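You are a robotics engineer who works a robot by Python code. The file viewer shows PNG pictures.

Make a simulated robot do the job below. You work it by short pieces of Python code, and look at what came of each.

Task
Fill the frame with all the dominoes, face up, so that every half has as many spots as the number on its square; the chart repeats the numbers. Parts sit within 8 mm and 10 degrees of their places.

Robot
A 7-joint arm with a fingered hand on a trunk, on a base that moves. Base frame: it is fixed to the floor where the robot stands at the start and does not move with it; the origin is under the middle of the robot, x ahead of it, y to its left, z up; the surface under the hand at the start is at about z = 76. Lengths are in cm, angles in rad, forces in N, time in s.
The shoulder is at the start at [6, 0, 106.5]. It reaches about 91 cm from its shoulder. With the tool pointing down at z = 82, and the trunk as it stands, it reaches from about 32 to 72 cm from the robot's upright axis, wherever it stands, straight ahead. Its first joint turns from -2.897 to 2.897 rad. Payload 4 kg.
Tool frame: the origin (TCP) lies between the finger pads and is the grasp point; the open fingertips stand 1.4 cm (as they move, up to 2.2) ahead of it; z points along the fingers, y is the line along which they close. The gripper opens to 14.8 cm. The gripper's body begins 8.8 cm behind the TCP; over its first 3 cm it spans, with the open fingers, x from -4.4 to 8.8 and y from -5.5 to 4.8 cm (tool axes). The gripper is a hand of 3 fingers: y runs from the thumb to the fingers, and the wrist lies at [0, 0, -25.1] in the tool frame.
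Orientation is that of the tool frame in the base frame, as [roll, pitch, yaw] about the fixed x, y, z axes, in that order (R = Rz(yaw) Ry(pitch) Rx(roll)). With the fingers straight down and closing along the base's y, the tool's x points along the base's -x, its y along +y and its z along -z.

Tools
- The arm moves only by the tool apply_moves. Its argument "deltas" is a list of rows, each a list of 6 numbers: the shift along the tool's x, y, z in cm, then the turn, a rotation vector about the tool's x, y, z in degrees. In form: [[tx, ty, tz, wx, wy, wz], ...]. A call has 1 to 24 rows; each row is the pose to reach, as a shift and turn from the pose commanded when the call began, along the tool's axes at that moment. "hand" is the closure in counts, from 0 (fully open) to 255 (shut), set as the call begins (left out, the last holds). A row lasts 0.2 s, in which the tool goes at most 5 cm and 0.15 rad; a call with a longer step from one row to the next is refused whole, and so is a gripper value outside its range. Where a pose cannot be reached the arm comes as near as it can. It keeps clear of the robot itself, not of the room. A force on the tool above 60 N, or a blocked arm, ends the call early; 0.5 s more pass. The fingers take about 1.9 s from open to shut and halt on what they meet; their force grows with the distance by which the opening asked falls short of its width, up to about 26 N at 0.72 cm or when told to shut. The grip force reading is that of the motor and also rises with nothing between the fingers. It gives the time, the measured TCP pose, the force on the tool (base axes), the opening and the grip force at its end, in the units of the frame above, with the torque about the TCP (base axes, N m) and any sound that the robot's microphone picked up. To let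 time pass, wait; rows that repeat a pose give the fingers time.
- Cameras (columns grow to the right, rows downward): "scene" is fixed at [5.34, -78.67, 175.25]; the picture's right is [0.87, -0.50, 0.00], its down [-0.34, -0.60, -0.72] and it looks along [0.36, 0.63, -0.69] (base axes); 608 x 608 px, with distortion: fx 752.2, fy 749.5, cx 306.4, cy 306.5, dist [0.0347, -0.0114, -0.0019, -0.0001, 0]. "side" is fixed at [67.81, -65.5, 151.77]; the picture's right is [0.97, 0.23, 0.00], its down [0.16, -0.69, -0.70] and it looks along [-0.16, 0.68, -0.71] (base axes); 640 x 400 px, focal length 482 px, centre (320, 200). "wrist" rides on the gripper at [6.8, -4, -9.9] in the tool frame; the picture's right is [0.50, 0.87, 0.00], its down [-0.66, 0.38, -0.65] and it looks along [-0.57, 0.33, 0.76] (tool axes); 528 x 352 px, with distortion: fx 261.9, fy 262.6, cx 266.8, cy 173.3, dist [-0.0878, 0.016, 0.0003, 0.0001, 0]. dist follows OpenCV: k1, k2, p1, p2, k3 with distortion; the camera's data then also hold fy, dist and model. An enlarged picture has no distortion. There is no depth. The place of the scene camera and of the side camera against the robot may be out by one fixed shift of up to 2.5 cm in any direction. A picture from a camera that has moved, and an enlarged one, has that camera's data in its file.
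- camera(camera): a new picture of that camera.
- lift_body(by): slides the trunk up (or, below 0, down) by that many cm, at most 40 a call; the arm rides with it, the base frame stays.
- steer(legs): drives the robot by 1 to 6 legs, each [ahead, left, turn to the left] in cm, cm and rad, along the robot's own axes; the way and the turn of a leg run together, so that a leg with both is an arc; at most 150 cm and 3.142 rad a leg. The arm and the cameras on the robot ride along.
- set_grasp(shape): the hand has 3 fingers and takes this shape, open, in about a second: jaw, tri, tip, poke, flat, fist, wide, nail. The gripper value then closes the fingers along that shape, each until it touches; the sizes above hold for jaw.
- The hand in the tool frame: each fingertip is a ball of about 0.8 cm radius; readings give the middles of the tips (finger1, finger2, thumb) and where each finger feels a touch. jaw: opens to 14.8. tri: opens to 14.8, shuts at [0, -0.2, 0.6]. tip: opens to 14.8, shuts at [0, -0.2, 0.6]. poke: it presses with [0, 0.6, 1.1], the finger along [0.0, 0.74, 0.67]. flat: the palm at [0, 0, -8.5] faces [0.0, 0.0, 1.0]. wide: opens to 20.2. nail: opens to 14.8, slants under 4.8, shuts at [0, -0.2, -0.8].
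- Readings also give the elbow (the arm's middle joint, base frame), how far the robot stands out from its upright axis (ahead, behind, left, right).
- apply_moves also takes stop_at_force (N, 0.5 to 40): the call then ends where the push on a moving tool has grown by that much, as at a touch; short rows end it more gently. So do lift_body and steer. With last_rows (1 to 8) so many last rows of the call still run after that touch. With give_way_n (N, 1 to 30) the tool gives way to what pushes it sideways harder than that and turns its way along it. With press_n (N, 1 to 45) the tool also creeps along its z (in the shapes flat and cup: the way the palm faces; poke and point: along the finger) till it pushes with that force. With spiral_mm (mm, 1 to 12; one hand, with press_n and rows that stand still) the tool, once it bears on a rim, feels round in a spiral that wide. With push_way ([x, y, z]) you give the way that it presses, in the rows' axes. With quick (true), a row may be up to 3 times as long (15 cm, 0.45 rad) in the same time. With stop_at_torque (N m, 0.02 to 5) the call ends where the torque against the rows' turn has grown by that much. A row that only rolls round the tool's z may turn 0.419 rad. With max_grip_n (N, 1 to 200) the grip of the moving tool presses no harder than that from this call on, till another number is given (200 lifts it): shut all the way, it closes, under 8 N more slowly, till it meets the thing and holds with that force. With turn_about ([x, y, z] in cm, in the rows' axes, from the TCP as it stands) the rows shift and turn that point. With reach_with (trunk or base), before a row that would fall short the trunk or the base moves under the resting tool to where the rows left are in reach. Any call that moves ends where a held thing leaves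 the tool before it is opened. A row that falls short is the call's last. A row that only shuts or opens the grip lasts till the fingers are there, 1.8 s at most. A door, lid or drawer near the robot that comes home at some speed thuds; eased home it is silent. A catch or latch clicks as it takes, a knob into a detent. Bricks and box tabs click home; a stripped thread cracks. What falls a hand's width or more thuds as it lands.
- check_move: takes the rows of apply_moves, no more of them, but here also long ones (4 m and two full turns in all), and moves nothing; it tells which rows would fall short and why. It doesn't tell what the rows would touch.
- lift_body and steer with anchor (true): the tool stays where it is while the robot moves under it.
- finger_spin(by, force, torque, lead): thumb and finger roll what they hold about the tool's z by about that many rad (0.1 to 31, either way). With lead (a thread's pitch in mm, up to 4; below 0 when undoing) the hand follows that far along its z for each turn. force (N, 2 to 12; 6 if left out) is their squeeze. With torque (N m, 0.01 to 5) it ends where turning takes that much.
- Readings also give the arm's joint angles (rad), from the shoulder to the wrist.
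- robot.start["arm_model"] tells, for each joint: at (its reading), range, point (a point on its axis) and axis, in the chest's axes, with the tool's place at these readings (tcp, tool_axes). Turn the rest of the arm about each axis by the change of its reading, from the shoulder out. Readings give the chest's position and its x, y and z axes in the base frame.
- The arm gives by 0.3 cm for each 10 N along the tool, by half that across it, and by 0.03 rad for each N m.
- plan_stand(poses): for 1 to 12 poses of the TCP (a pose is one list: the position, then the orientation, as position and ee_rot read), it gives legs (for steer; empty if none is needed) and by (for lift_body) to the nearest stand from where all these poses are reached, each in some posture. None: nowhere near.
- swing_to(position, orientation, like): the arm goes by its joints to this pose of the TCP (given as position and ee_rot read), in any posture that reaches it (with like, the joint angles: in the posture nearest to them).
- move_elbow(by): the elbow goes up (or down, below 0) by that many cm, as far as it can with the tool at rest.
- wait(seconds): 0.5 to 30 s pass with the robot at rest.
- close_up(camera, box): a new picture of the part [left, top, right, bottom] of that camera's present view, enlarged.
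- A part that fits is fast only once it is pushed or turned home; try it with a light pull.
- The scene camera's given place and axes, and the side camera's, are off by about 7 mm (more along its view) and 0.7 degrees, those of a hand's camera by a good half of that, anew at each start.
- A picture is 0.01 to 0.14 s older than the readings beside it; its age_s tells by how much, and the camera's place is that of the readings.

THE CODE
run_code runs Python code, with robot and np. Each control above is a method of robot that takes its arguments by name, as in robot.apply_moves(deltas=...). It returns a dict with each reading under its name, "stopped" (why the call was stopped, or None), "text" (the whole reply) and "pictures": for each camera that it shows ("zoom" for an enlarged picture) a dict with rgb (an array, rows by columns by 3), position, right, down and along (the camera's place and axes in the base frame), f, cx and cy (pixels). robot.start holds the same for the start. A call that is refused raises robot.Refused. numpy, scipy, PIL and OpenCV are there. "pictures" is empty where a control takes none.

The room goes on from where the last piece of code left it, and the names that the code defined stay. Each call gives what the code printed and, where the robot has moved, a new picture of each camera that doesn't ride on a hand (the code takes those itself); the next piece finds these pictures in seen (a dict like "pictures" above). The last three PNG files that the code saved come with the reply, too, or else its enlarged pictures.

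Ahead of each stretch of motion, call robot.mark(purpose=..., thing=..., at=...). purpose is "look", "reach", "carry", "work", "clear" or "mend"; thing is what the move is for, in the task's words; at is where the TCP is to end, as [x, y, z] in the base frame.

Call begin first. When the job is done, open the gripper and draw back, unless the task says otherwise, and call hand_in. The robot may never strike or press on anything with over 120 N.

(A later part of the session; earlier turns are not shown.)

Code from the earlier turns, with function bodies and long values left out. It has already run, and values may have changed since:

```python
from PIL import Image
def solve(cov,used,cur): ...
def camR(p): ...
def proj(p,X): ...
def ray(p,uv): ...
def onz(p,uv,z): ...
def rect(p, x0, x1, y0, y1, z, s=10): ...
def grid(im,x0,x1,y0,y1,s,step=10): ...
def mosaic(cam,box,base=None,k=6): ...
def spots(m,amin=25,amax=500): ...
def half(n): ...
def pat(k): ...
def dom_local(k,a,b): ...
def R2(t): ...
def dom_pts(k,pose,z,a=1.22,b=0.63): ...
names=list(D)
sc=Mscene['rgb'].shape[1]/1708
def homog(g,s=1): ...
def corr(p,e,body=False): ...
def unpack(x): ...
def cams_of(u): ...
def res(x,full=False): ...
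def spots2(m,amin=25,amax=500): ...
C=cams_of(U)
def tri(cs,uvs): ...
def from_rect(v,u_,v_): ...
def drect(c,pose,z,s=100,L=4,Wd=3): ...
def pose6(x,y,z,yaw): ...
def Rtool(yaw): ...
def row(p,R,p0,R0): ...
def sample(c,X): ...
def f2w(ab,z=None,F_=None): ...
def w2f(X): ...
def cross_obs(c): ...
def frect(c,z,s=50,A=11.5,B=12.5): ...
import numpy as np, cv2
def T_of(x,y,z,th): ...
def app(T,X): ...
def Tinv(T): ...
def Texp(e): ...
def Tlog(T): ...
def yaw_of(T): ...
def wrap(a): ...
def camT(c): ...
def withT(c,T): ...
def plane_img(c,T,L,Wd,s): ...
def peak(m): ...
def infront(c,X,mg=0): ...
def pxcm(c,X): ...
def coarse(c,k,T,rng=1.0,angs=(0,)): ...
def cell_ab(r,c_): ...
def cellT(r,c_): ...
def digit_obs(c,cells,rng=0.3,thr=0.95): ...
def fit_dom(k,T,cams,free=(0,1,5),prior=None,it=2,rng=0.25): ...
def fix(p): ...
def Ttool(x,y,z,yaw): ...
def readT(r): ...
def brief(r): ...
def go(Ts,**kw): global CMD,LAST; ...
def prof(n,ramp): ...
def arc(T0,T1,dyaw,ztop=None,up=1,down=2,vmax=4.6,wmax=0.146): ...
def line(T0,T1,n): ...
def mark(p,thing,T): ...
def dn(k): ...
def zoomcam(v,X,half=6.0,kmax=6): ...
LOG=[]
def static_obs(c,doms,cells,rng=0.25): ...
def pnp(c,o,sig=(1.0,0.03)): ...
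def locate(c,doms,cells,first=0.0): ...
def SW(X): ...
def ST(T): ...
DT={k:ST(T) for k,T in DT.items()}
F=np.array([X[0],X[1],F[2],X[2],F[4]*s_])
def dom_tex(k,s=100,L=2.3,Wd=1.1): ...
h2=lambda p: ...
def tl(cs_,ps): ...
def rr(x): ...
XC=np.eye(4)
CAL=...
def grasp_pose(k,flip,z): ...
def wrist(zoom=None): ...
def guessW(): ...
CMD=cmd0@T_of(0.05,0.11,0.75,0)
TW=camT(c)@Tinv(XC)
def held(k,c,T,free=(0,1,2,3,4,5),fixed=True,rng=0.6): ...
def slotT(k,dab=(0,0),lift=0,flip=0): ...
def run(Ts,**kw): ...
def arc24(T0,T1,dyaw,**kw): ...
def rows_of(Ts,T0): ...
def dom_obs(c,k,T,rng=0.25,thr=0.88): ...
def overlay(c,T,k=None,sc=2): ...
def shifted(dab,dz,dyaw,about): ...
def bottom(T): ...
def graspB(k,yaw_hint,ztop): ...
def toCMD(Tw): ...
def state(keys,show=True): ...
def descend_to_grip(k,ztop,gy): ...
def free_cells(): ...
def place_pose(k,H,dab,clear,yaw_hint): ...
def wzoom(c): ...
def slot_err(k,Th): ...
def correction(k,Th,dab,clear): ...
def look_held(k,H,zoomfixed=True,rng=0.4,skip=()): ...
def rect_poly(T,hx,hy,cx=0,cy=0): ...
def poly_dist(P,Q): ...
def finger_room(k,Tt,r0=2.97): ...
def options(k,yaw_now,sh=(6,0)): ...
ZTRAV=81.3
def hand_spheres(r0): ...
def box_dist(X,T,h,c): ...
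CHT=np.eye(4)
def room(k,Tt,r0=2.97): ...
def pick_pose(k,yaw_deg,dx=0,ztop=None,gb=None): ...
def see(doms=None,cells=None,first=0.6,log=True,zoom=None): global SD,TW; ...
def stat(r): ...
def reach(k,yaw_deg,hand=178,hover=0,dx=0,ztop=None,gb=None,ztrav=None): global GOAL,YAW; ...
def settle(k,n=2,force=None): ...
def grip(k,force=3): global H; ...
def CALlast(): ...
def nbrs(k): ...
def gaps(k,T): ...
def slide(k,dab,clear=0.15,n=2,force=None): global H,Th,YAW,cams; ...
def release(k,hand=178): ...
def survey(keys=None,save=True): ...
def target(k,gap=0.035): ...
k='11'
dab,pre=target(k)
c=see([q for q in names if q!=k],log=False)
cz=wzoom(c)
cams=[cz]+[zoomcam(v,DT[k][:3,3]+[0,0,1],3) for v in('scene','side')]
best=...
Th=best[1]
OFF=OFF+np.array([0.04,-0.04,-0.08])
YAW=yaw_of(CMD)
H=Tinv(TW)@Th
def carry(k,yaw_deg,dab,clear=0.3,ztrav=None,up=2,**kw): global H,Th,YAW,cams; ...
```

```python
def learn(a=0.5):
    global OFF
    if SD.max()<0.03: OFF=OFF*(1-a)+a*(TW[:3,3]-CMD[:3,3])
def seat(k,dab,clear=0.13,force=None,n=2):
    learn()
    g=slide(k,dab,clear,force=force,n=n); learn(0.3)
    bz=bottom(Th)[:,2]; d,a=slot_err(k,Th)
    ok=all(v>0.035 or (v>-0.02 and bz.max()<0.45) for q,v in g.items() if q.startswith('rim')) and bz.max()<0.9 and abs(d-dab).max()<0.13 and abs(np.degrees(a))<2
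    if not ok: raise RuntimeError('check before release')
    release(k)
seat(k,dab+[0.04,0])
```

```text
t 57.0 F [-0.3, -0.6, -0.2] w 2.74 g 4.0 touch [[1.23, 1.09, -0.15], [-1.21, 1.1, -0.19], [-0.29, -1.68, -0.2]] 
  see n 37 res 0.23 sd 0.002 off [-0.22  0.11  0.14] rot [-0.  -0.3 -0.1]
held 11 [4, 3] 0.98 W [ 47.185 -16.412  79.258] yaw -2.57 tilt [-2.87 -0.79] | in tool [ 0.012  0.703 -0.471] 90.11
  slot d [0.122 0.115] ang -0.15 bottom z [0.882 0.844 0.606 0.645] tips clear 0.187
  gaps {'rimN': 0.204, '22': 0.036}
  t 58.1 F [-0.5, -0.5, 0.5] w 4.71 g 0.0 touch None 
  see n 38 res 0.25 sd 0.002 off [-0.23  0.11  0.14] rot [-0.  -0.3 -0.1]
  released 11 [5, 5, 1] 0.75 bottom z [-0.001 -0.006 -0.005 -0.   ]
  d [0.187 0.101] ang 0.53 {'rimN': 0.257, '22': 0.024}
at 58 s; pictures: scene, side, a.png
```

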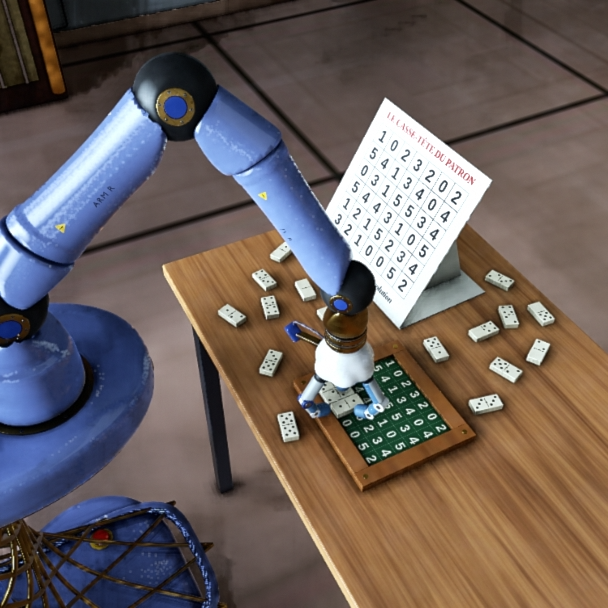

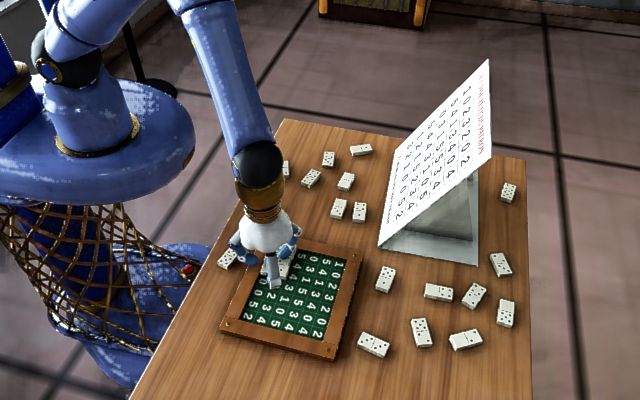

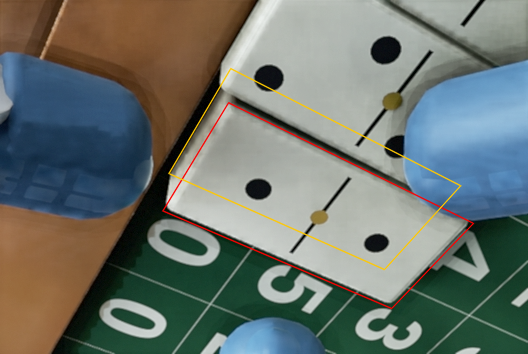

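```python
ZTOP=-0.34
def near_goal(tol=0.2,tz=0.1):
    e=(Tinv(TW)@GOAL)[:3,3]; return abs(e[:2]).max()<tol and abs(e[2])<tz
def fetch(k,yp,**kw):
    c=reach(k,yp,**kw); learn(0.3)
    if SD.max()>0.05: raise RuntimeError('poor fix')
    if not near_goal(): c=settle(k)
    survey()
    return grip(k,4.5)
def target2(k):
    dab,pre=target(k); return dab,pre+[0.05,-0.05]
k='00'; Th,cams=fetch(k,-8.1)
dab,pre=target2(k)
carry(k,-2.4,pre)
for z,f in zip(cams,'abc'): Image.fromarray(overlay(z,Th,sc=1)).save(f+'.png')
```

```text
00 room [(0.5, 'own'), (1.62, '44'), (3.11, '14')]
  t 61.6 F [0.0, 0.7, -0.2] w 4.72 g 0.0 touch None 
  see n 32 res 0.54 sd 0.006 off [-0.26  0.05 -0.02] rot [0.  0.1 0.1]
  err to grip pose [ 0.02 -0.   -0.14] joints [-0.742, 1.054, -0.763, 1.599, 0.901, 0.873, 1.332]
  t 62.5 F [-0.8, 0.2, 0.1] w 4.72 g 0.0 touch None 
  see n 34 res 0.38 sd 0.005 off [-0.32 -0.04  0.08] rot [ 0.1 -0.   0.2]
  err to grip pose [ 0.05 -0.1   0.1 ]
  survey 13(0.07,0.01,0.1) 22(-0.07,0.07,-0.2) 11(0.19,0.10,0.5)
  t 64.0 F [0.9, 0.0, -0.2] w 2.72 g 4.7 touch [[1.17, 1.14, -0.15], [-1.19, 1.23, -0.02], [-0.02, -1.79, -0.11]] 
  see n 29 res 0.38 sd 0.004 off [-0.32 -0.03  0.06] rot [0.  0.  0.2]
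held 00 [1, 2, 1] 0.65 W [55.238 11.071 77.366] yaw 84.11 tilt [ 1.24 -0.15] | in tool [-0.056  0.62  -0.32 ] -92.04
  target [0.037 0.162] contact at None 0.197
  t 67.1 F [-0.2, -0.2, 0.3] w 2.72 g 4.4 touch [[1.15, 1.06, -0.06], [-1.19, 1.23, -0.16], [0.3, -1.84, -0.1]] 
  joints [-0.134, 0.892, -0.778, 1.871, 0.895, 0.771, 0.503] [[1.76, 1.05, -0.8], [-1.94, 1.01, -0.81], [0.03, -2.31, -0.83]]
  see n 34 res 0.53 sd 0.003 off [-0.29 -0.02  0.19] rot [-0.2  0.1 -0.1]
held 00 [2, 2, 1] 1.95 W [ 46.058 -20.454  79.324] yaw 86.97 tilt [-3.8   0.37] | in tool [-0.046  0.625 -0.321] -91.53
  slot d [ 0.427 -0.272] ang -0.61 bottom z [0.724 0.884 0.898 0.739] tips clear 0.405
  gaps {'rimN': 0.445, '11': 0.458}
at 67 s; pictures: scene, side, a.png, b.png, c.png
```

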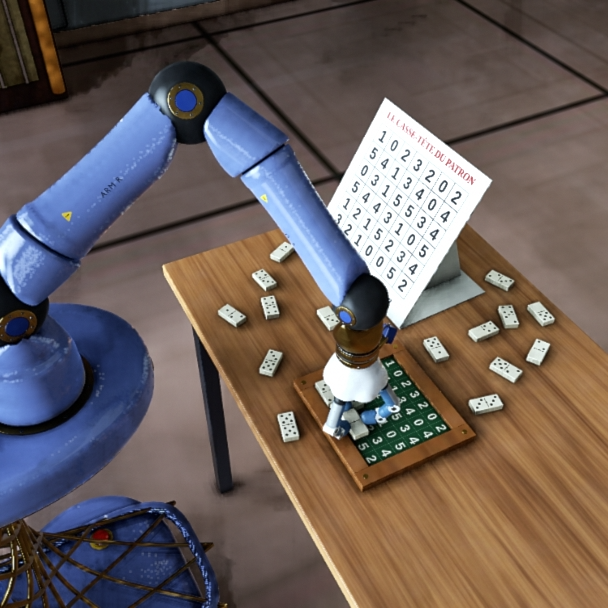

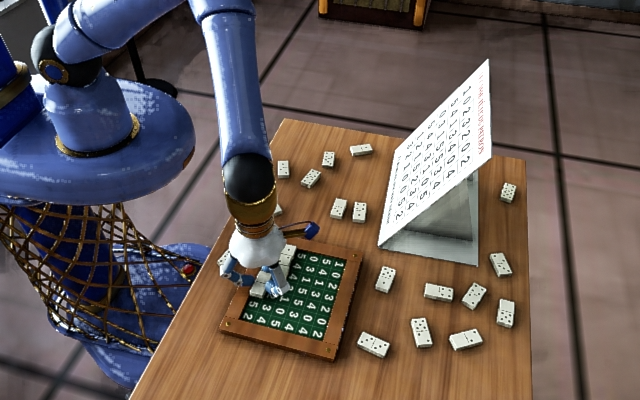

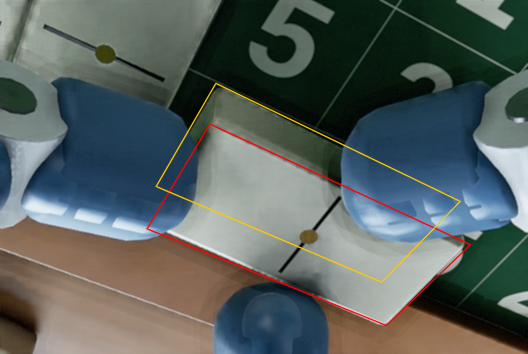

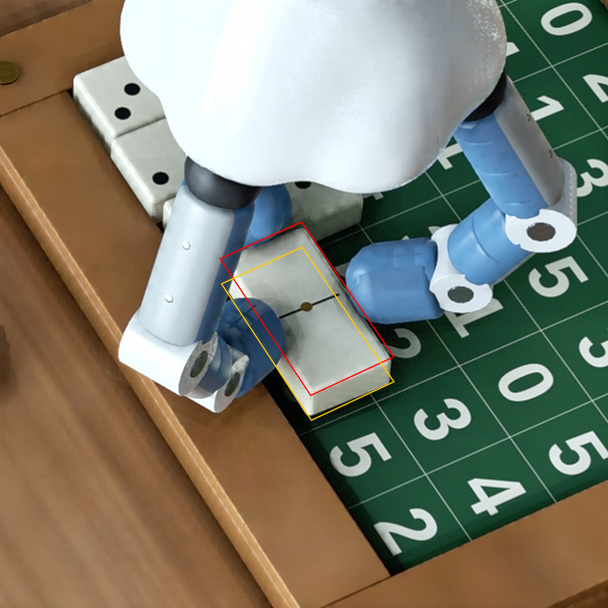

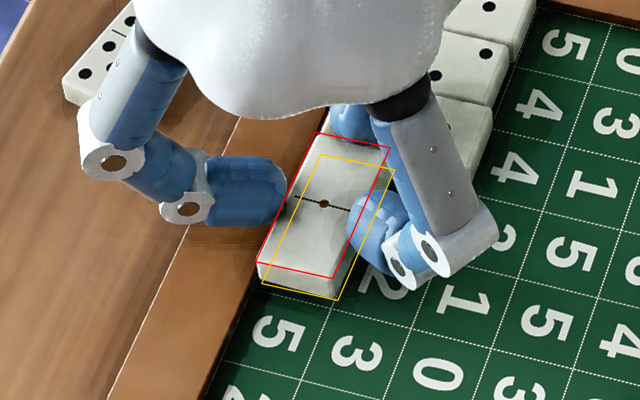

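```python
seat(k,dab+[0.08,0])
```

```text
t 67.8 F [0.5, 0.0, -1.0] w 2.72 g 5.1 touch [[1.21, 1.06, -0.08], [-1.17, 1.23, -0.08], [0.31, -1.75, -0.06]] 
  see n 32 res 0.43 sd 0.003 off [-0.26  0.    0.13] rot [-0.2  0.1 -0.2]
held 00 [2, 2, 1] 1.87 W [ 45.812 -19.987  78.999] yaw 87.14 tilt [-3.53  0.38] | in tool [-0.037  0.625 -0.329] -91.15
  slot d [0.155 0.184] ang -0.45 bottom z [0.404 0.552 0.569 0.421] tips clear 0.072
  gaps {'rimN': 0.18, '11': 0.003}
  t 69.0 F [0.8, -0.4, 0.3] w 4.67 g 0.2 touch None 
  see n 31 res 0.45 sd 0.003 off [-0.26  0.01  0.14] rot [-0.2  0.1 -0.2]
  released 00 [3, 3, 3] 0.74 bottom z [-0.013 -0.01  -0.01  -0.013]
  d [0.072 0.166] ang -1.01 {'rimN': 0.07, '11': 0.011}
at 69 s; pictures: scene, side, a.png
```

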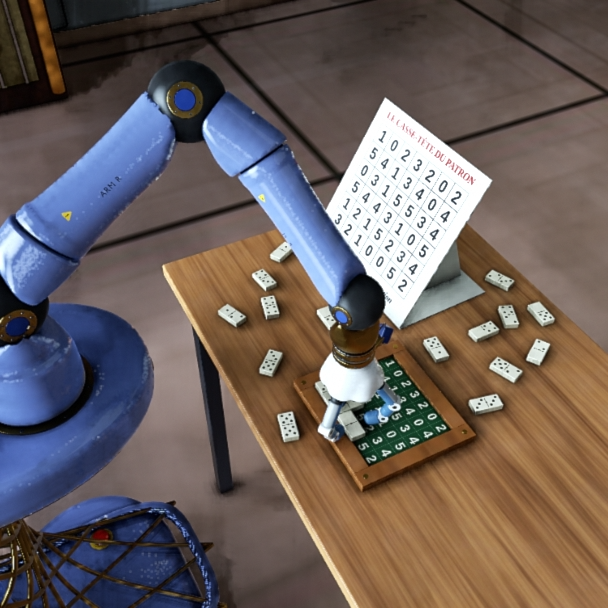

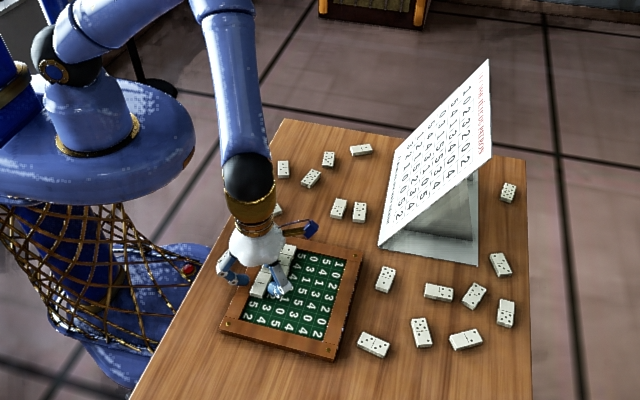

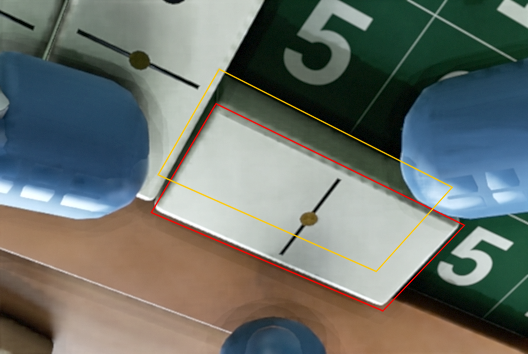

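```python
def safe_pre(k,dab,m=0.33):
    pre=np.array(dab)+[m,-m]
    for _ in range(12):
        g=gaps(k,slotT(k,pre))
        bad=[q for q,v in g.items() if v<m-0.03 and not q.startswith('rim')]
        if not bad: break
        for q in bad:
            P=bottom(slotT(k,pre))[:,:2]; Q=bottom(DT[q])[:,:2]
            if P[:,0].min()-Q[:,0].max()>Q[:,1].min()-P[:,1].max(): pre[0]+=0.04
            else: pre[1]-=0.04
    print('  pre',pre.round(2),gaps(k,slotT(k,pre))); return pre
k='34'; Th,cams=fetch(k,5.5)
dab=np.array([0.06,-0.15]); pre=safe_pre(k,dab); pre[1]=-0.15
carry(k,87.6,pre)
seat(k,dab)
```

```text
34 room [(0.5, 'own'), (1.96, '44'), (3.86, '01')]
  t 72.3 F [-0.7, 0.1, -0.4] w 4.67 g 0.1 touch None 
  see n 28 res 0.43 sd 0.012 off [-0.33  0.03  0.02] rot [-0.  0.  0.]
  err to grip pose [ 0.06  0.03 -0.12] joints [-0.908, 0.965, -0.716, 1.754, 0.878, 0.775, 1.213]
  t 72.8 F [-0.3, 0.4, 0.7] w 4.67 g 0.1 touch None 
  see n 28 res 0.32 sd 0.012 off [-0.31  0.02 -0.01] rot [-0.   0.   0.1]
  err to grip pose [-0.02 -0.01 -0.03]
  survey 13(0.07,0.01,0.1) 22(-0.07,0.07,-0.2) 11(0.19,0.11,0.3) 00(0.07,0.16,-1.0)
  t 74.4 F [-0.5, -0.1, 0.5] w 2.75 g 4.8 touch [[1.08, 1.0, -0.08], [-1.27, 1.17, -0.11], [0.33, -1.75, -0.16]] 
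  see n 20 res 0.41 sd 0.018 off [-0.3   0.02  0.01] rot [-0.   0.   0.1]
held 34 [5, 6, 6] 1.09 W [49.902 17.277 77.372] yaw 96.08 tilt [-1.19  0.8 ] | in tool [-0.129  0.623 -0.411] -90.52
  pre [ 0.39 -0.48] {'13': 0.572, '22': 0.622, '11': 0.369}
STOPPED time_s: 77.1
position: [51.92, -7.26, 81.27]
ee_rot: [3.136, -0.003, 1.162]
contact_force: [0.3, -0.3, -0.1]
torque: [0.03, 0.01, 0.01]
grip_width: 2.58
grasp_force: 4.9
shape: nail
fingertips: [[1.66, 0.79, -0.8], [-1.91, 0.95, -0.86], [0.03, -2.13, -0.83]]
touch: [[1.02, 0.9, 0.03], [-1.29, 0.95, -0.17], -]
joint angles: [-0.251, 0.759, -0.541, 1.82, 0.574, 0.716, -0.204]
elbow: [31.29, 4.67, 128.7]
joints allow a turn about the tool's z of: [3.665, -4.014]
trunk travel left (down, up): [-49.9, 9.1]
robot x, y, heading: [-0.52, -0.11, -0.001]
stands out: [58.1, 28.5, 31.8, 26.1]
chest position: [-0.02, -0.14, 106.44]
chest axes: [[1.0, 0.0, -0.0001], [0.0, 1.0, 0.0002], [0.0001, -0.0002, 1.0]]
stopped in row 12: the held thing left the tool; the commanded pose is now the measured one
  t 77.1 F [0.3, -0.3, -0.1] w 2.58 g 4.9 touch [[1.02, 0.9, 0.03], [-1.29, 0.95, -0.17], None] 
Traceback (most recent call last):
  File "code45", line 15, in <module>
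    carry(k,87.6,pre)
    ~~~~~^^^^^^^^^^^^
  File "code41", line 7, in carry
    mark('carry',dn(k),Tg); r=run(Ts,**kw); YAW=y; stat(r); print('  joints',r['joint angles'],r['fingertips'])
                                                   ~~~~^^^
RuntimeError: stopped
at 77 s; pictures: scene, side, 288_zoom.png, 289_zoom.png, 290_zoom.png
```

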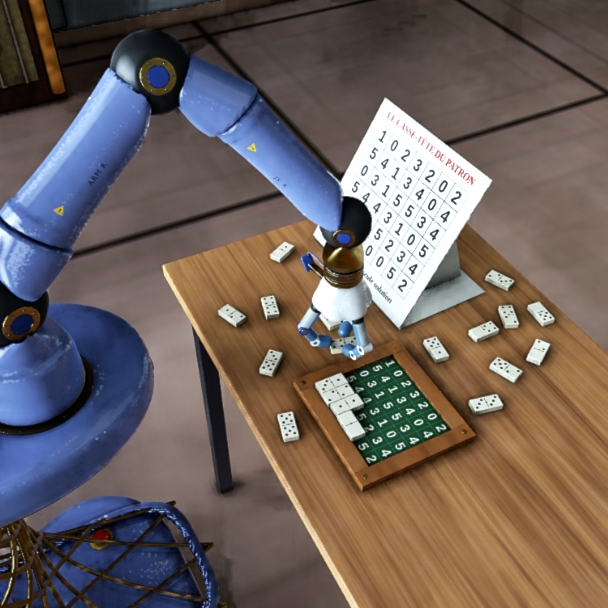

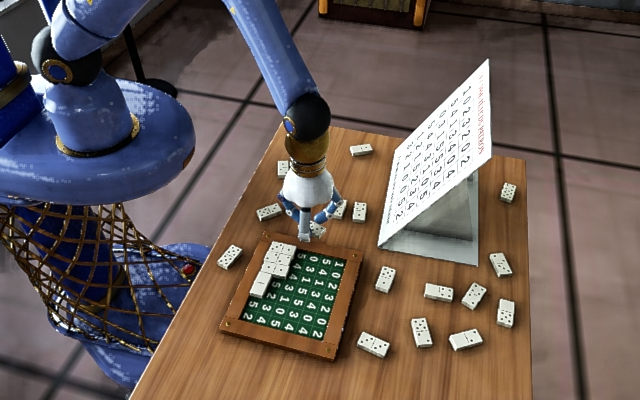

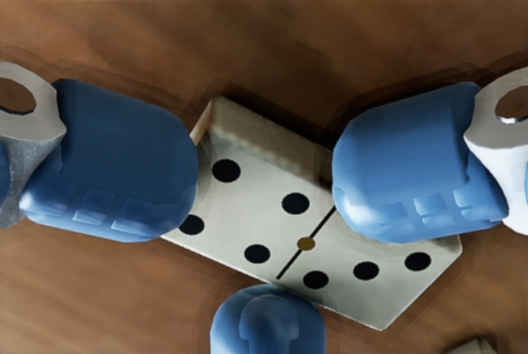

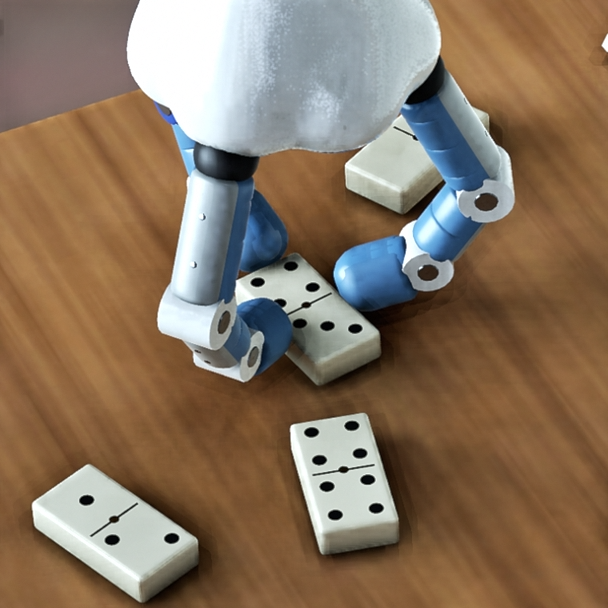

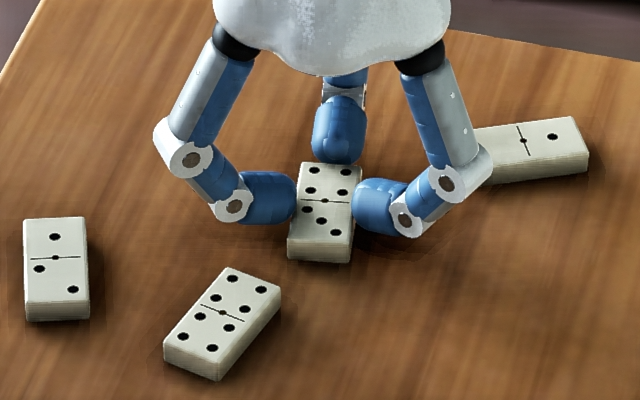

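```python
c=see([q for q in names if q!=k],log=False); cz=wzoom(c)
Th,cams=held(k,cz,TW@H,rng=0.5); print(bottom(Th)[:,2])
for z,f in zip(cams,'abc'): Image.fromarray(overlay(z,Th)).save(f+'.png')
print(LOG[-2][1]['fingertips'])
```

```text
see n 33 res 0.32 sd 0.01 off [-0.3   0.01  0.14] rot [0.1 0.1 0. ]
held 34 [5, 5, 4] 0.87 W [52.155 -7.601 81.678] yaw 158.74 tilt [-2.35  1.01] | in tool [-0.107  0.634 -0.264] -92.13
[3.059 3.055 3.269 3.273]
[[1.66, 0.79, -0.8], [-2.02, 1.0, -0.86], [0.03, -2.31, -0.88]]
at 81 s; pictures: a.png, b.png, c.png
```

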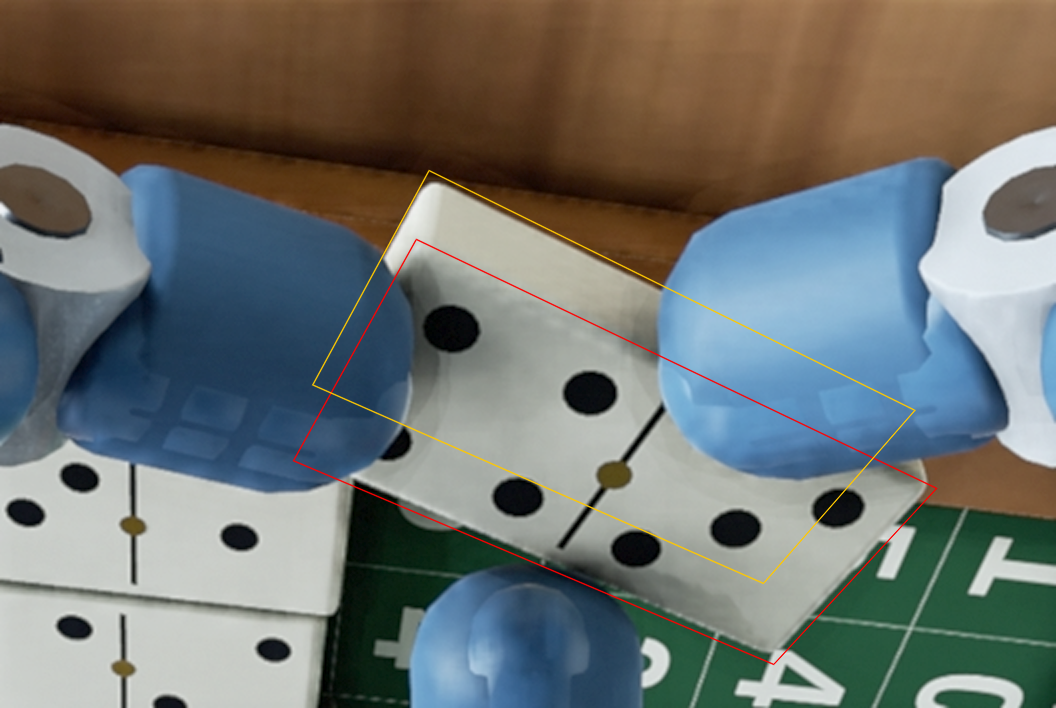

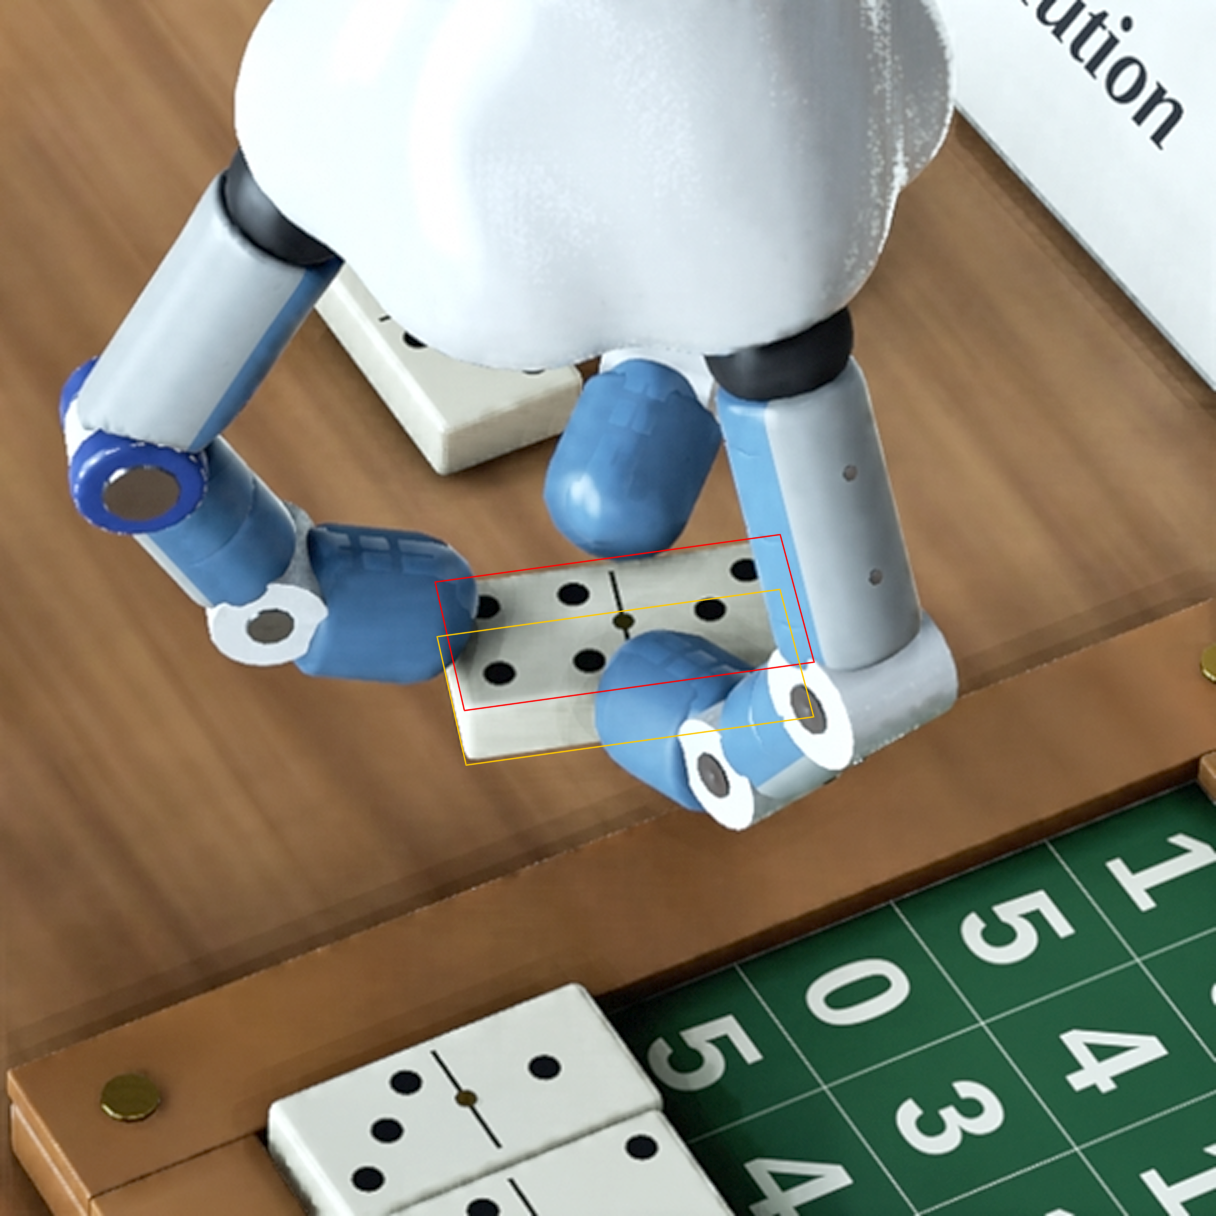

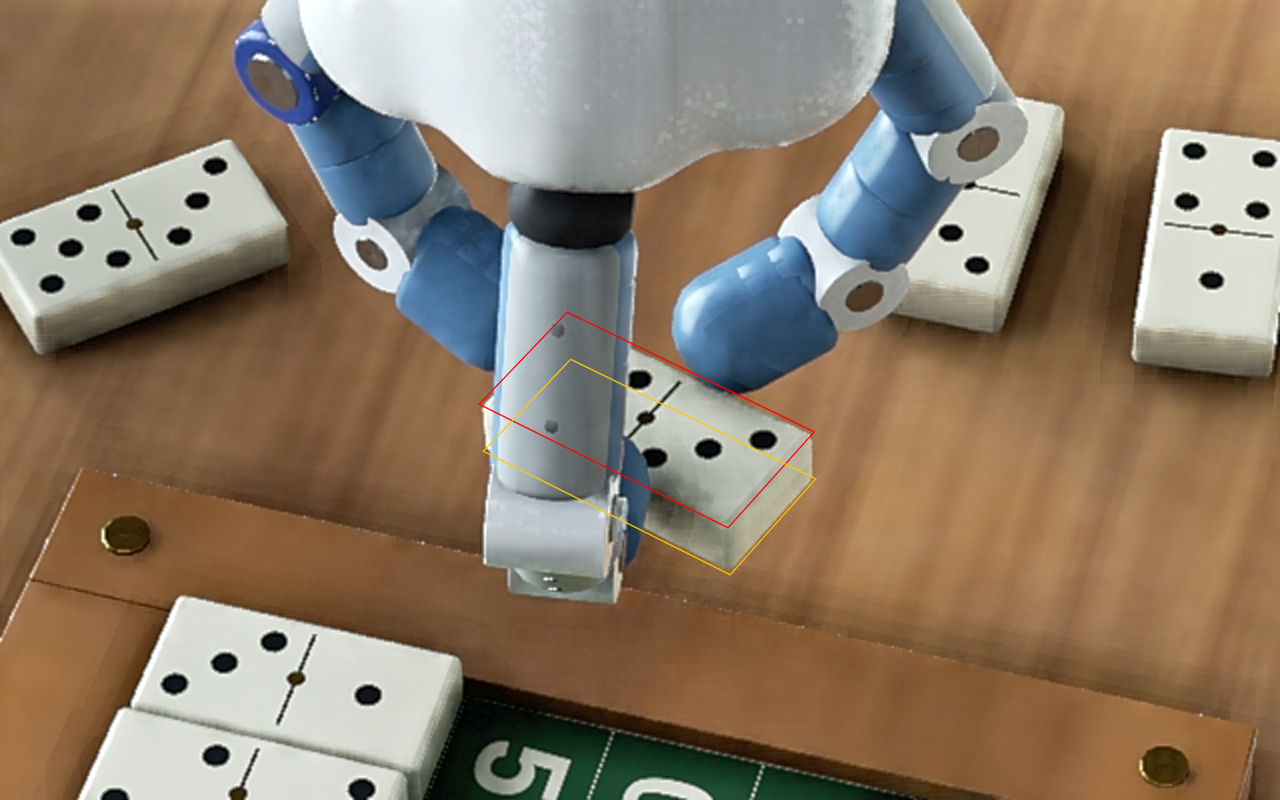

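```python
H=Tinv(TW)@Th; YAW=yaw_of(CMD); OFF=np.array([-0.28,0.02,0.16])
carry(k,87.6,pre,up=0)
seat(k,dab)
```

```text
t 83.8 F [0.2, 0.7, -0.5] w 2.58 g 4.6 touch [[1.08, 0.86, 0.08], [-1.37, 1.05, -0.12], None] 
  joints [-0.019, 0.829, -0.433, 1.728, 0.497, 0.698, -0.593] [[1.66, 0.79, -0.8], [-1.91, 0.95, -0.86], [0.03, -2.13, -0.83]]
  see n 32 res 0.41 sd 0.005 off [-0.31 -0.01  0.21] rot [-0.2  0.1 -0.2]
held 34 [7, 5, 1] 1.51 W [ 52.535 -14.445  79.186] yaw 177.42 tilt [-3.15  0.52] | in tool [-0.113  0.642 -0.247] -92.17
  slot d [ 0.429 -0.2  ] ang -0.16 bottom z [0.548 0.533 0.798 0.814] tips clear 0.345
  gaps {'13': 0.533, '22': 0.668, '11': 0.41}
  t 87.2 F [-0.6, 0.7, -0.1] w 2.58 g 4.1 touch [[1.15, 0.89, 0.04], [-1.32, 1.09, -0.12], None] 
  see n 32 res 0.32 sd 0.005 off [-0.32 -0.05  0.18] rot [-0.1  0.1 -0.4]
held 34 [7, 5, 1] 2.21 W [ 52.157 -14.402  78.959] yaw 177.33 tilt [-3.11  0.43] | in tool [-0.103  0.634 -0.262] -92.09
  slot d [ 0.048 -0.172] ang -0.25 bottom z [0.321 0.309 0.571 0.583] tips clear 0.103
  gaps {'13': 0.252, '22': 0.287, '11': 0.028}
  t 90.7 F [-0.6, 0.4, -0.1] w 4.66 g 0.0 touch None 
  see n 31 res 0.32 sd 0.007 off [-0.31 -0.05  0.19] rot [-0.1  0.2 -0.4]
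  released 34 [10, 10, 3] 0.82 bottom z [-0.004 -0.002 -0.001 -0.003]
  d [ 0.047 -0.157] ang 0.18 {'13': 0.255, '22': 0.274, '11': 0.031}
at 91 s; pictures: scene, side, a.png
```

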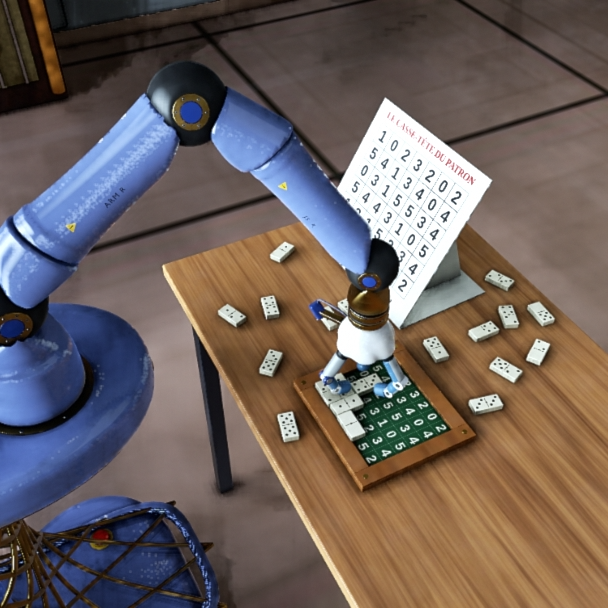

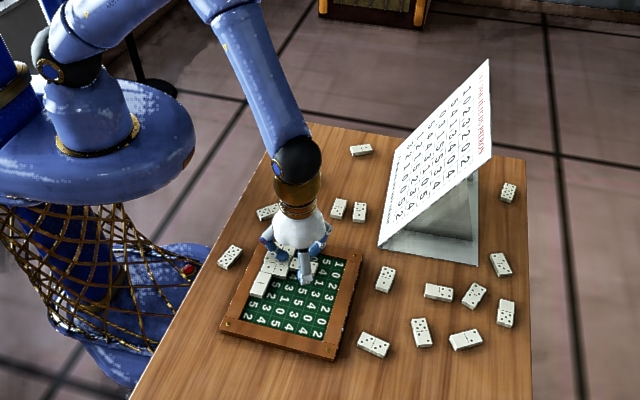

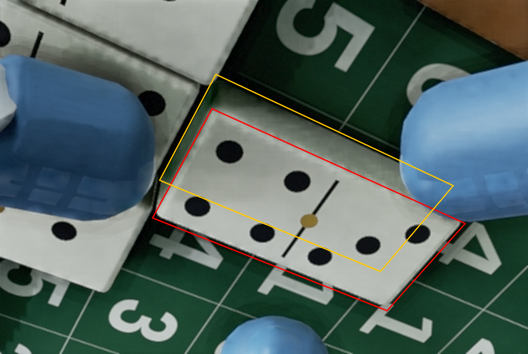

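```python
BR=tri([C['side'],C['scene'],C['w0']],[(1036,729),np.array([942,421])*sc,(639,679)]); BL=tri([C['side'],C['w0']],[(1142,152),(1118,885)])
print(BR,BL)
zs=zoomcam('scene',[79.7,-5.4,102.7],3); zd=zoomcam('side',[79.7,-5.4,102.7],3)
for z in(zs,zd): print(proj(z,np.array(SW([81.04,-5.27,102.33]))))
TR=SW([81.04,-5.27,102.33]); print(TR,np.degrees(np.arctan2(TR[0]-BR[0][0],TR[2]-BR[0][2])))
g_,y=pick_pose('14',4,0.1,-0.3)
for hd in(188,192):
    for dx in(0,0.1,0.2):
        print(hd,dx,room('14',pick_pose('14',4,dx,-0.3,0.7)[0],2.97-(hd-178)*0.029))
Tg=toCMD(g_); Tg[2,3]+=0.6
for T in arc24(CMD,Tg,y-YAW,ztop=ZTRAV,up=1,down=1):
    T=T.copy(); T[:3,3]+=OFF; print(T[:3,3].round(1),room('14',T,2.7)[:2])
Image.fromarray(np.hstack([zs['rgb'][104:504],zd['rgb']])).save('a.png')
```

```text
(array([64.82365939, -5.47547214, 76.68458264]), [np.float64(0.8), np.float64(2.0), np.float64(1.2)]) (array([64.63402681, 24.54023541, 76.68013876]), [np.float64(0.1), np.float64(0.1)])
[309.07060635 304.59667108]
[323.84790685 200.67601732]
[ 79.73305874  -5.42919437 102.75720735] 29.762697733679314
188 0 [(0.12, '03'), (0.3, 'own'), (0.59, 'chart')]
188 0.1 [(0.17, '03'), (0.3, 'own'), (0.5, 'chart')]
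188 0.2 [(0.22, '03'), (0.23, 'own'), (0.42, 'chart')]
192 0 [(0.17, '03'), (0.19, 'own'), (0.68, 'chart')]
192 0.1 [(0.19, 'own'), (0.22, '03'), (0.59, 'chart')]
192 0.2 [(0.13, 'own'), (0.26, '03'), (0.51, 'chart')]
[ 51.5 -14.2  79.5] [(1.59, 'frame'), (7.49, '55')]
[ 51.8 -13.7  80.5] [(2.56, 'frame'), (8.2, '55')]
[ 52.4 -12.3  81.2] [(3.3, 'frame'), (9.4, '55')]
[ 53.4 -10.4  81.5] [(3.57, 'frame'), (8.82, 'chart')]
[54.3 -8.4 81.5] [(3.57, 'frame'), (7.6, 'chart')]
[55.3 -6.5 81.5] [(3.57, 'frame'), (6.28, '03')]
[56.2 -4.5 81.5] [(3.71, 'frame'), (4.87, '03')]
[57.1 -2.5 81.5] [(4.19, '03'), (4.55, 'frame')]
[58.1 -0.6 81.5] [(3.78, 'chart'), (4.17, '03')]
[59.   1.4 80.9] [(2.82, 'chart'), (3.59, 'own')]
[59.6  2.7 79.5] [(1.81, 'chart'), (2.23, 'own')]
[59.9  3.3 78.2] [(0.94, 'own'), (1.07, 'chart')]
[59.9  3.3 77.6] [(0.48, 'own'), (0.69, '03')]
at 91 s; pictures: a.png
```

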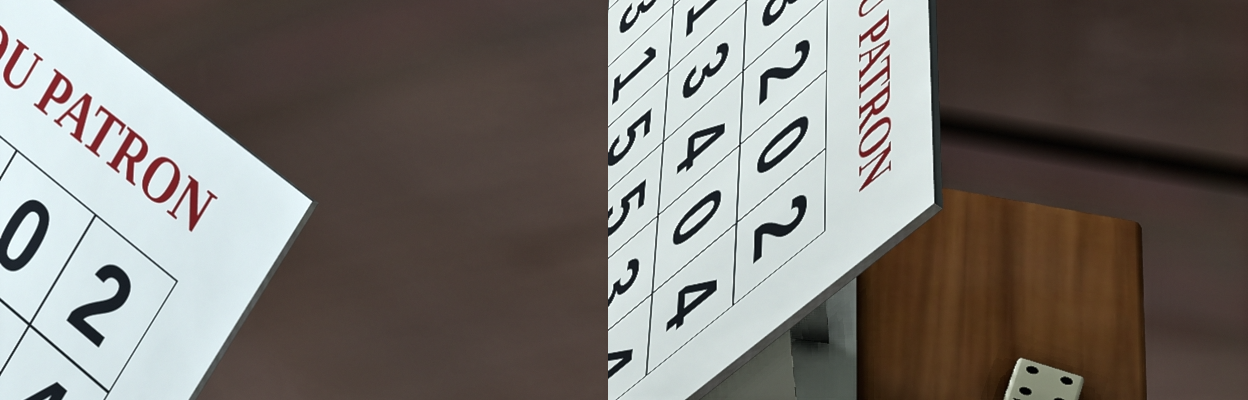

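```python
CHT[0,3]=65.0
def grip(k,force=4):
    global H
    r=go([CMD.copy()]*3,hand=255,max_grip_n=force); stat(r)
    c=see([q for q in names if q!=k],log=False); cz=wzoom(c)
    if SD.max()>0.03: cz=withT(cz,camT(CALlast())); globals()['TW']=camT(cz)@Tinv(XC)
    Th,cams=held(k,cz,DT[k],rng=0.4); H=Tinv(TW)@Th
    if not(2.3<r['grip_width']<3.1 and -0.6<H[2,3]<-0.2): raise RuntimeError('odd grip')
    return Th,cams
ZTOP=-0.31; GB=0.68
k='14'; c=reach(k,4,hand=188,hover=0.6,dx=0.1)
survey()
c=settle(k,2,force=3)
Image.fromarray(c['rgb']).resize((1056,704),Image.LANCZOS).save('a.png')
Image.fromarray(zoomcam('side',TW[:3,3]+[0,0,1],5)['rgb']).save('b.png')
```

```text
14 room [(0.16, '03'), (0.27, 'own'), (0.67, 'chart')]
  t 93.6 F [0.4, 0.0, -0.1] w 3.85 g 0.0 touch None 
  see n 32 res 0.56 sd 0.014 off [-0.27  0.01  0.07] rot [-0.1  0.2 -0.3]
  err to grip pose [-0.03  0.02  0.49] joints [-0.511, 1.087, -0.735, 1.438, 0.824, 0.941, 1.052]
  survey 13(0.07,0.00,0.1) 22(-0.07,0.07,-0.2) 11(0.16,0.10,0.5) 00(0.08,0.16,-1.0) 34(0.05,-0.16,0.2)
  t 94.5 F [0.1, -0.4, 0.7] w 3.85 g 0.0 touch None 
  see n 32 res 0.59 sd 0.013 off [-0.28 -0.03  0.05] rot [-0.   0.1 -0.2]
  err to grip pose [ 0.01 -0.04 -0.02]
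at 95 s; pictures: scene, side, a.png, b.png
```

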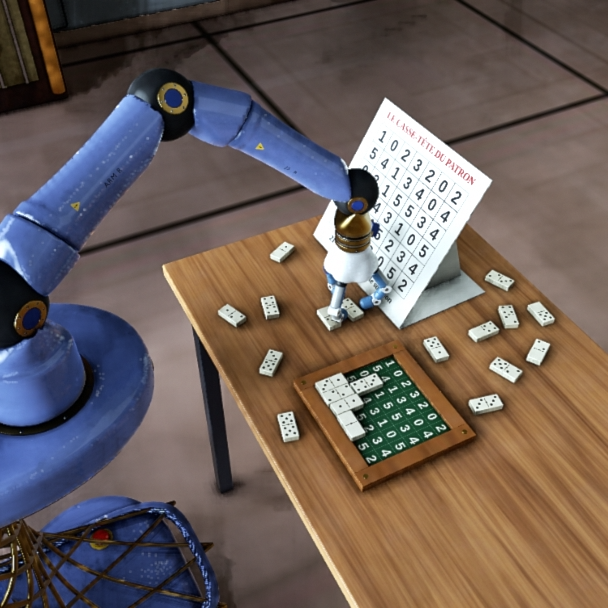

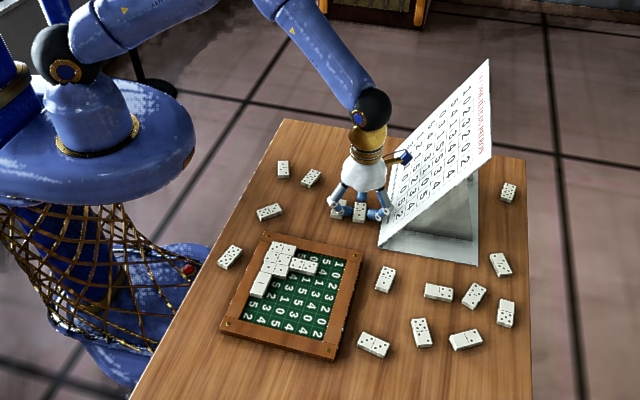

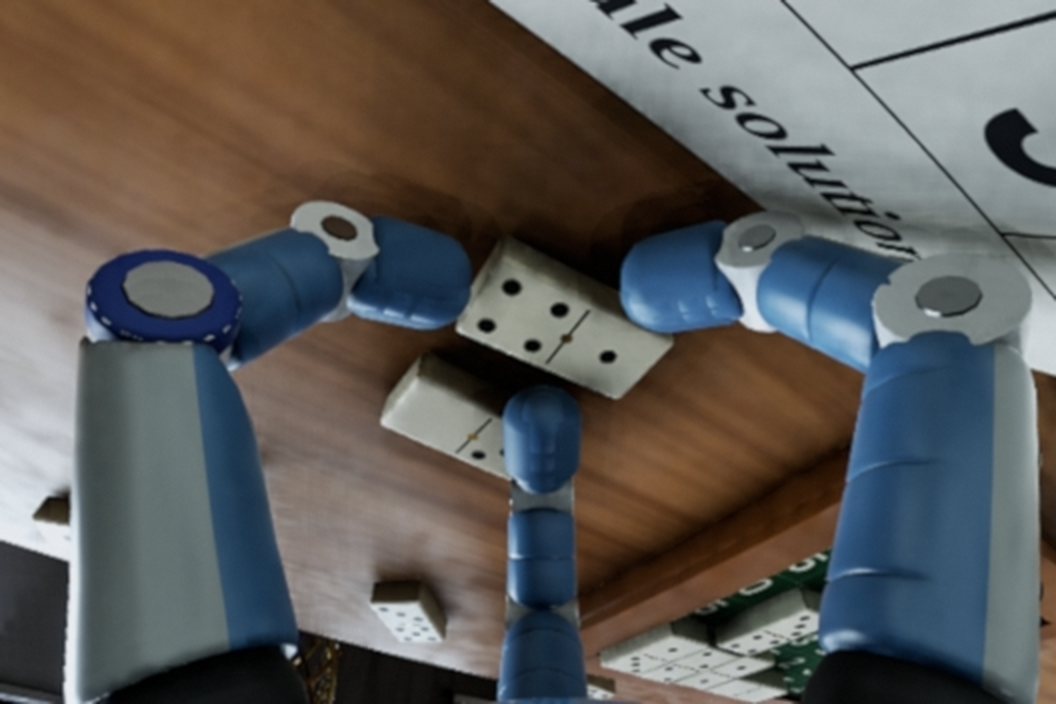

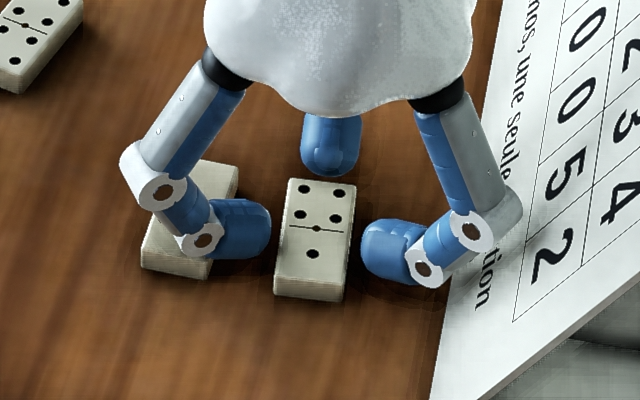

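```python
def off_read(n=10):
    return np.median([(q[1]@Tinv(XC))[:3,3]-q[3][:3,3] for q in CAL[-n:]],0)
print(off_read(),off_read(30))
def carry(k,yaw_deg,dab,clear=0.3,ztrav=None,up=2,**kw):
    global YAW,H,Th,cams,OFF
    y0=np.radians(yaw_deg); Tp=place_pose(k,H,dab,clear,y0); y=y0+wrap(yaw_of(Tp)-y0); assert abs(y-y0)<0.3
    zt=ZTRAV if ztrav is None else ztrav
    for tries in range(3):
        Tg=toCMD(Tp); far=np.linalg.norm((Tg-CMD)[:2,3])
        Ts=arc24(CMD,Tg,y-YAW,ztop=zt if far>1.5 else max(CMD[2,3],Tg[2,3]),up=up,down=2 if clear<0.7 else 1)
        mark('carry',dn(k),Tg); y_old=yaw_of(CMD); y_exp=YAW
        r=run(Ts,**kw)
        if r['stopped'] and 'left the tool' in r['stopped'] and r.get('touch') and r['touch'][0] and r['touch'][1] and r['grip_width']>2.45:
            row_=int(r['stopped'].split('row ')[1].split(':')[0]); ys=np.unwrap([y_old]+[yaw_of(T) for T in Ts]); yy=y_exp+ys[max(row_-1,0)]-y_old
            YAW=yy+wrap(yaw_of(CMD)-yy); OFF=off_read(); up=1 if CMD[2,3]<79.5 and far>8 and row_<5 else 0
            print('  (still between the fingers; going on)'); continue
        break
    YAW=y; stat(r); print('  joints',r['joint angles'],r['fingertips'])
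    Th,c,cams=look_held(k,H); H=Tinv(TW)@Th; print('  gaps',gaps(k,Th))
def go(Ts,**kw):
    global CMD,LAST
    r=robot.apply_moves(deltas=rows_of(Ts,CMD),**kw); LAST=r
    if r['stopped']: print('STOPPED',r['stopped'],r['position'],r.get('touch')); CMD=readT(r)
    else: CMD=Ts[-1].copy()
    LOG.append((CMD.copy(),{k:v for k,v in r.items() if k!='pictures'},kw))
    return r
dab,_=target(k); pre=safe_pre(k,dab)
Th,cams=grip(k)
carry(k,87.6,pre)
seat(k,dab)
```

```text
[-0.26764926  0.03692268  0.09176113] [-0.26254357  0.03244004  0.1065441 ]
  target [-0.078  0.055] contact at 0.012 -0.087
  pre [ 0.33 -0.39] {'22': 0.573, '11': 0.32, '34': 0.309}
  t 96.3 F [-0.4, -0.5, -0.2] w 2.63 g 3.8 touch [[1.2, 1.04, 0.02], [-1.34, 1.2, -0.12], [0.34, -1.54, -0.2]] 
  see n 23 res 0.5 sd 0.011 off [-0.27 -0.02  0.07] rot [-0.1  0.  -0.1]
held 14 [5, 4, 5] 1.81 W [59.898  2.451 77.338] yaw 94.74 tilt [-0.08  0.49] | in tool [-0.066  0.812 -0.343] -90.81
  t 99.6 F [0.0, -0.1, 0.3] w 2.62 g 4.1 touch [[1.23, 1.05, -0.09], [-1.24, 1.21, -0.09], [0.32, -1.66, -0.18]] 
  joints [0.044, 0.841, -0.429, 1.703, 0.494, 0.71, -0.67] [[1.78, 0.92, -0.82], [-1.98, 0.98, -0.76], [0.01, -2.14, -0.93]]
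  see n 37 res 0.44 sd 0.004 off [-0.32 -0.06  0.12] rot [-0.   0.2 -0.1]
held 14 [5, 4] 1.6 W [ 52.371 -17.159  79.206] yaw 177.37 tilt [ 0.11 -0.28] | in tool [-0.05   0.818 -0.374] -90.66
  slot d [ 0.317 -0.425] ang -0.21 bottom z [0.691 0.703 0.692 0.681] tips clear 0.240
  gaps {'22': 0.562, '11': 0.302, '34': 0.33}
  t 100.5 F [0.4, 0.3, 1.0] w 2.62 g 4.2 touch [[1.2, 1.06, -0.09], [-1.2, 1.21, -0.07], [0.36, -1.61, -0.17]] 
  see n 32 res 0.35 sd 0.005 off [-0.33 -0.    0.09] rot [-0.   0.1 -0.4]
held 14 [5, 4] 1.42 W [ 51.994 -16.607  79.069] yaw 177.26 tilt [ 0.1  -0.18] | in tool [-0.048  0.818 -0.375] -90.63
  slot d [-0.083  0.108] ang -0.32 bottom z [0.555 0.562 0.553 0.546] tips clear 0.101
  gaps {'22': 0.162, '11': -0.102, '34': -0.208}
  t 101.6 F [-0.7, -0.7, -0.1] w 4.65 g 0.0 touch None 
  see n 31 res 0.41 sd 0.005 off [-0.34  0.    0.1 ] rot [-0.   0.1 -0.4]
  released 14 [8, 8, 2] 0.68 bottom z [-0.002  0.001  0.005  0.001]
  d [-0.12   0.111] ang -0.11 {'22': 0.122, '11': -0.134, '34': -0.203}
at 102 s; pictures: scene, side, a.png
```

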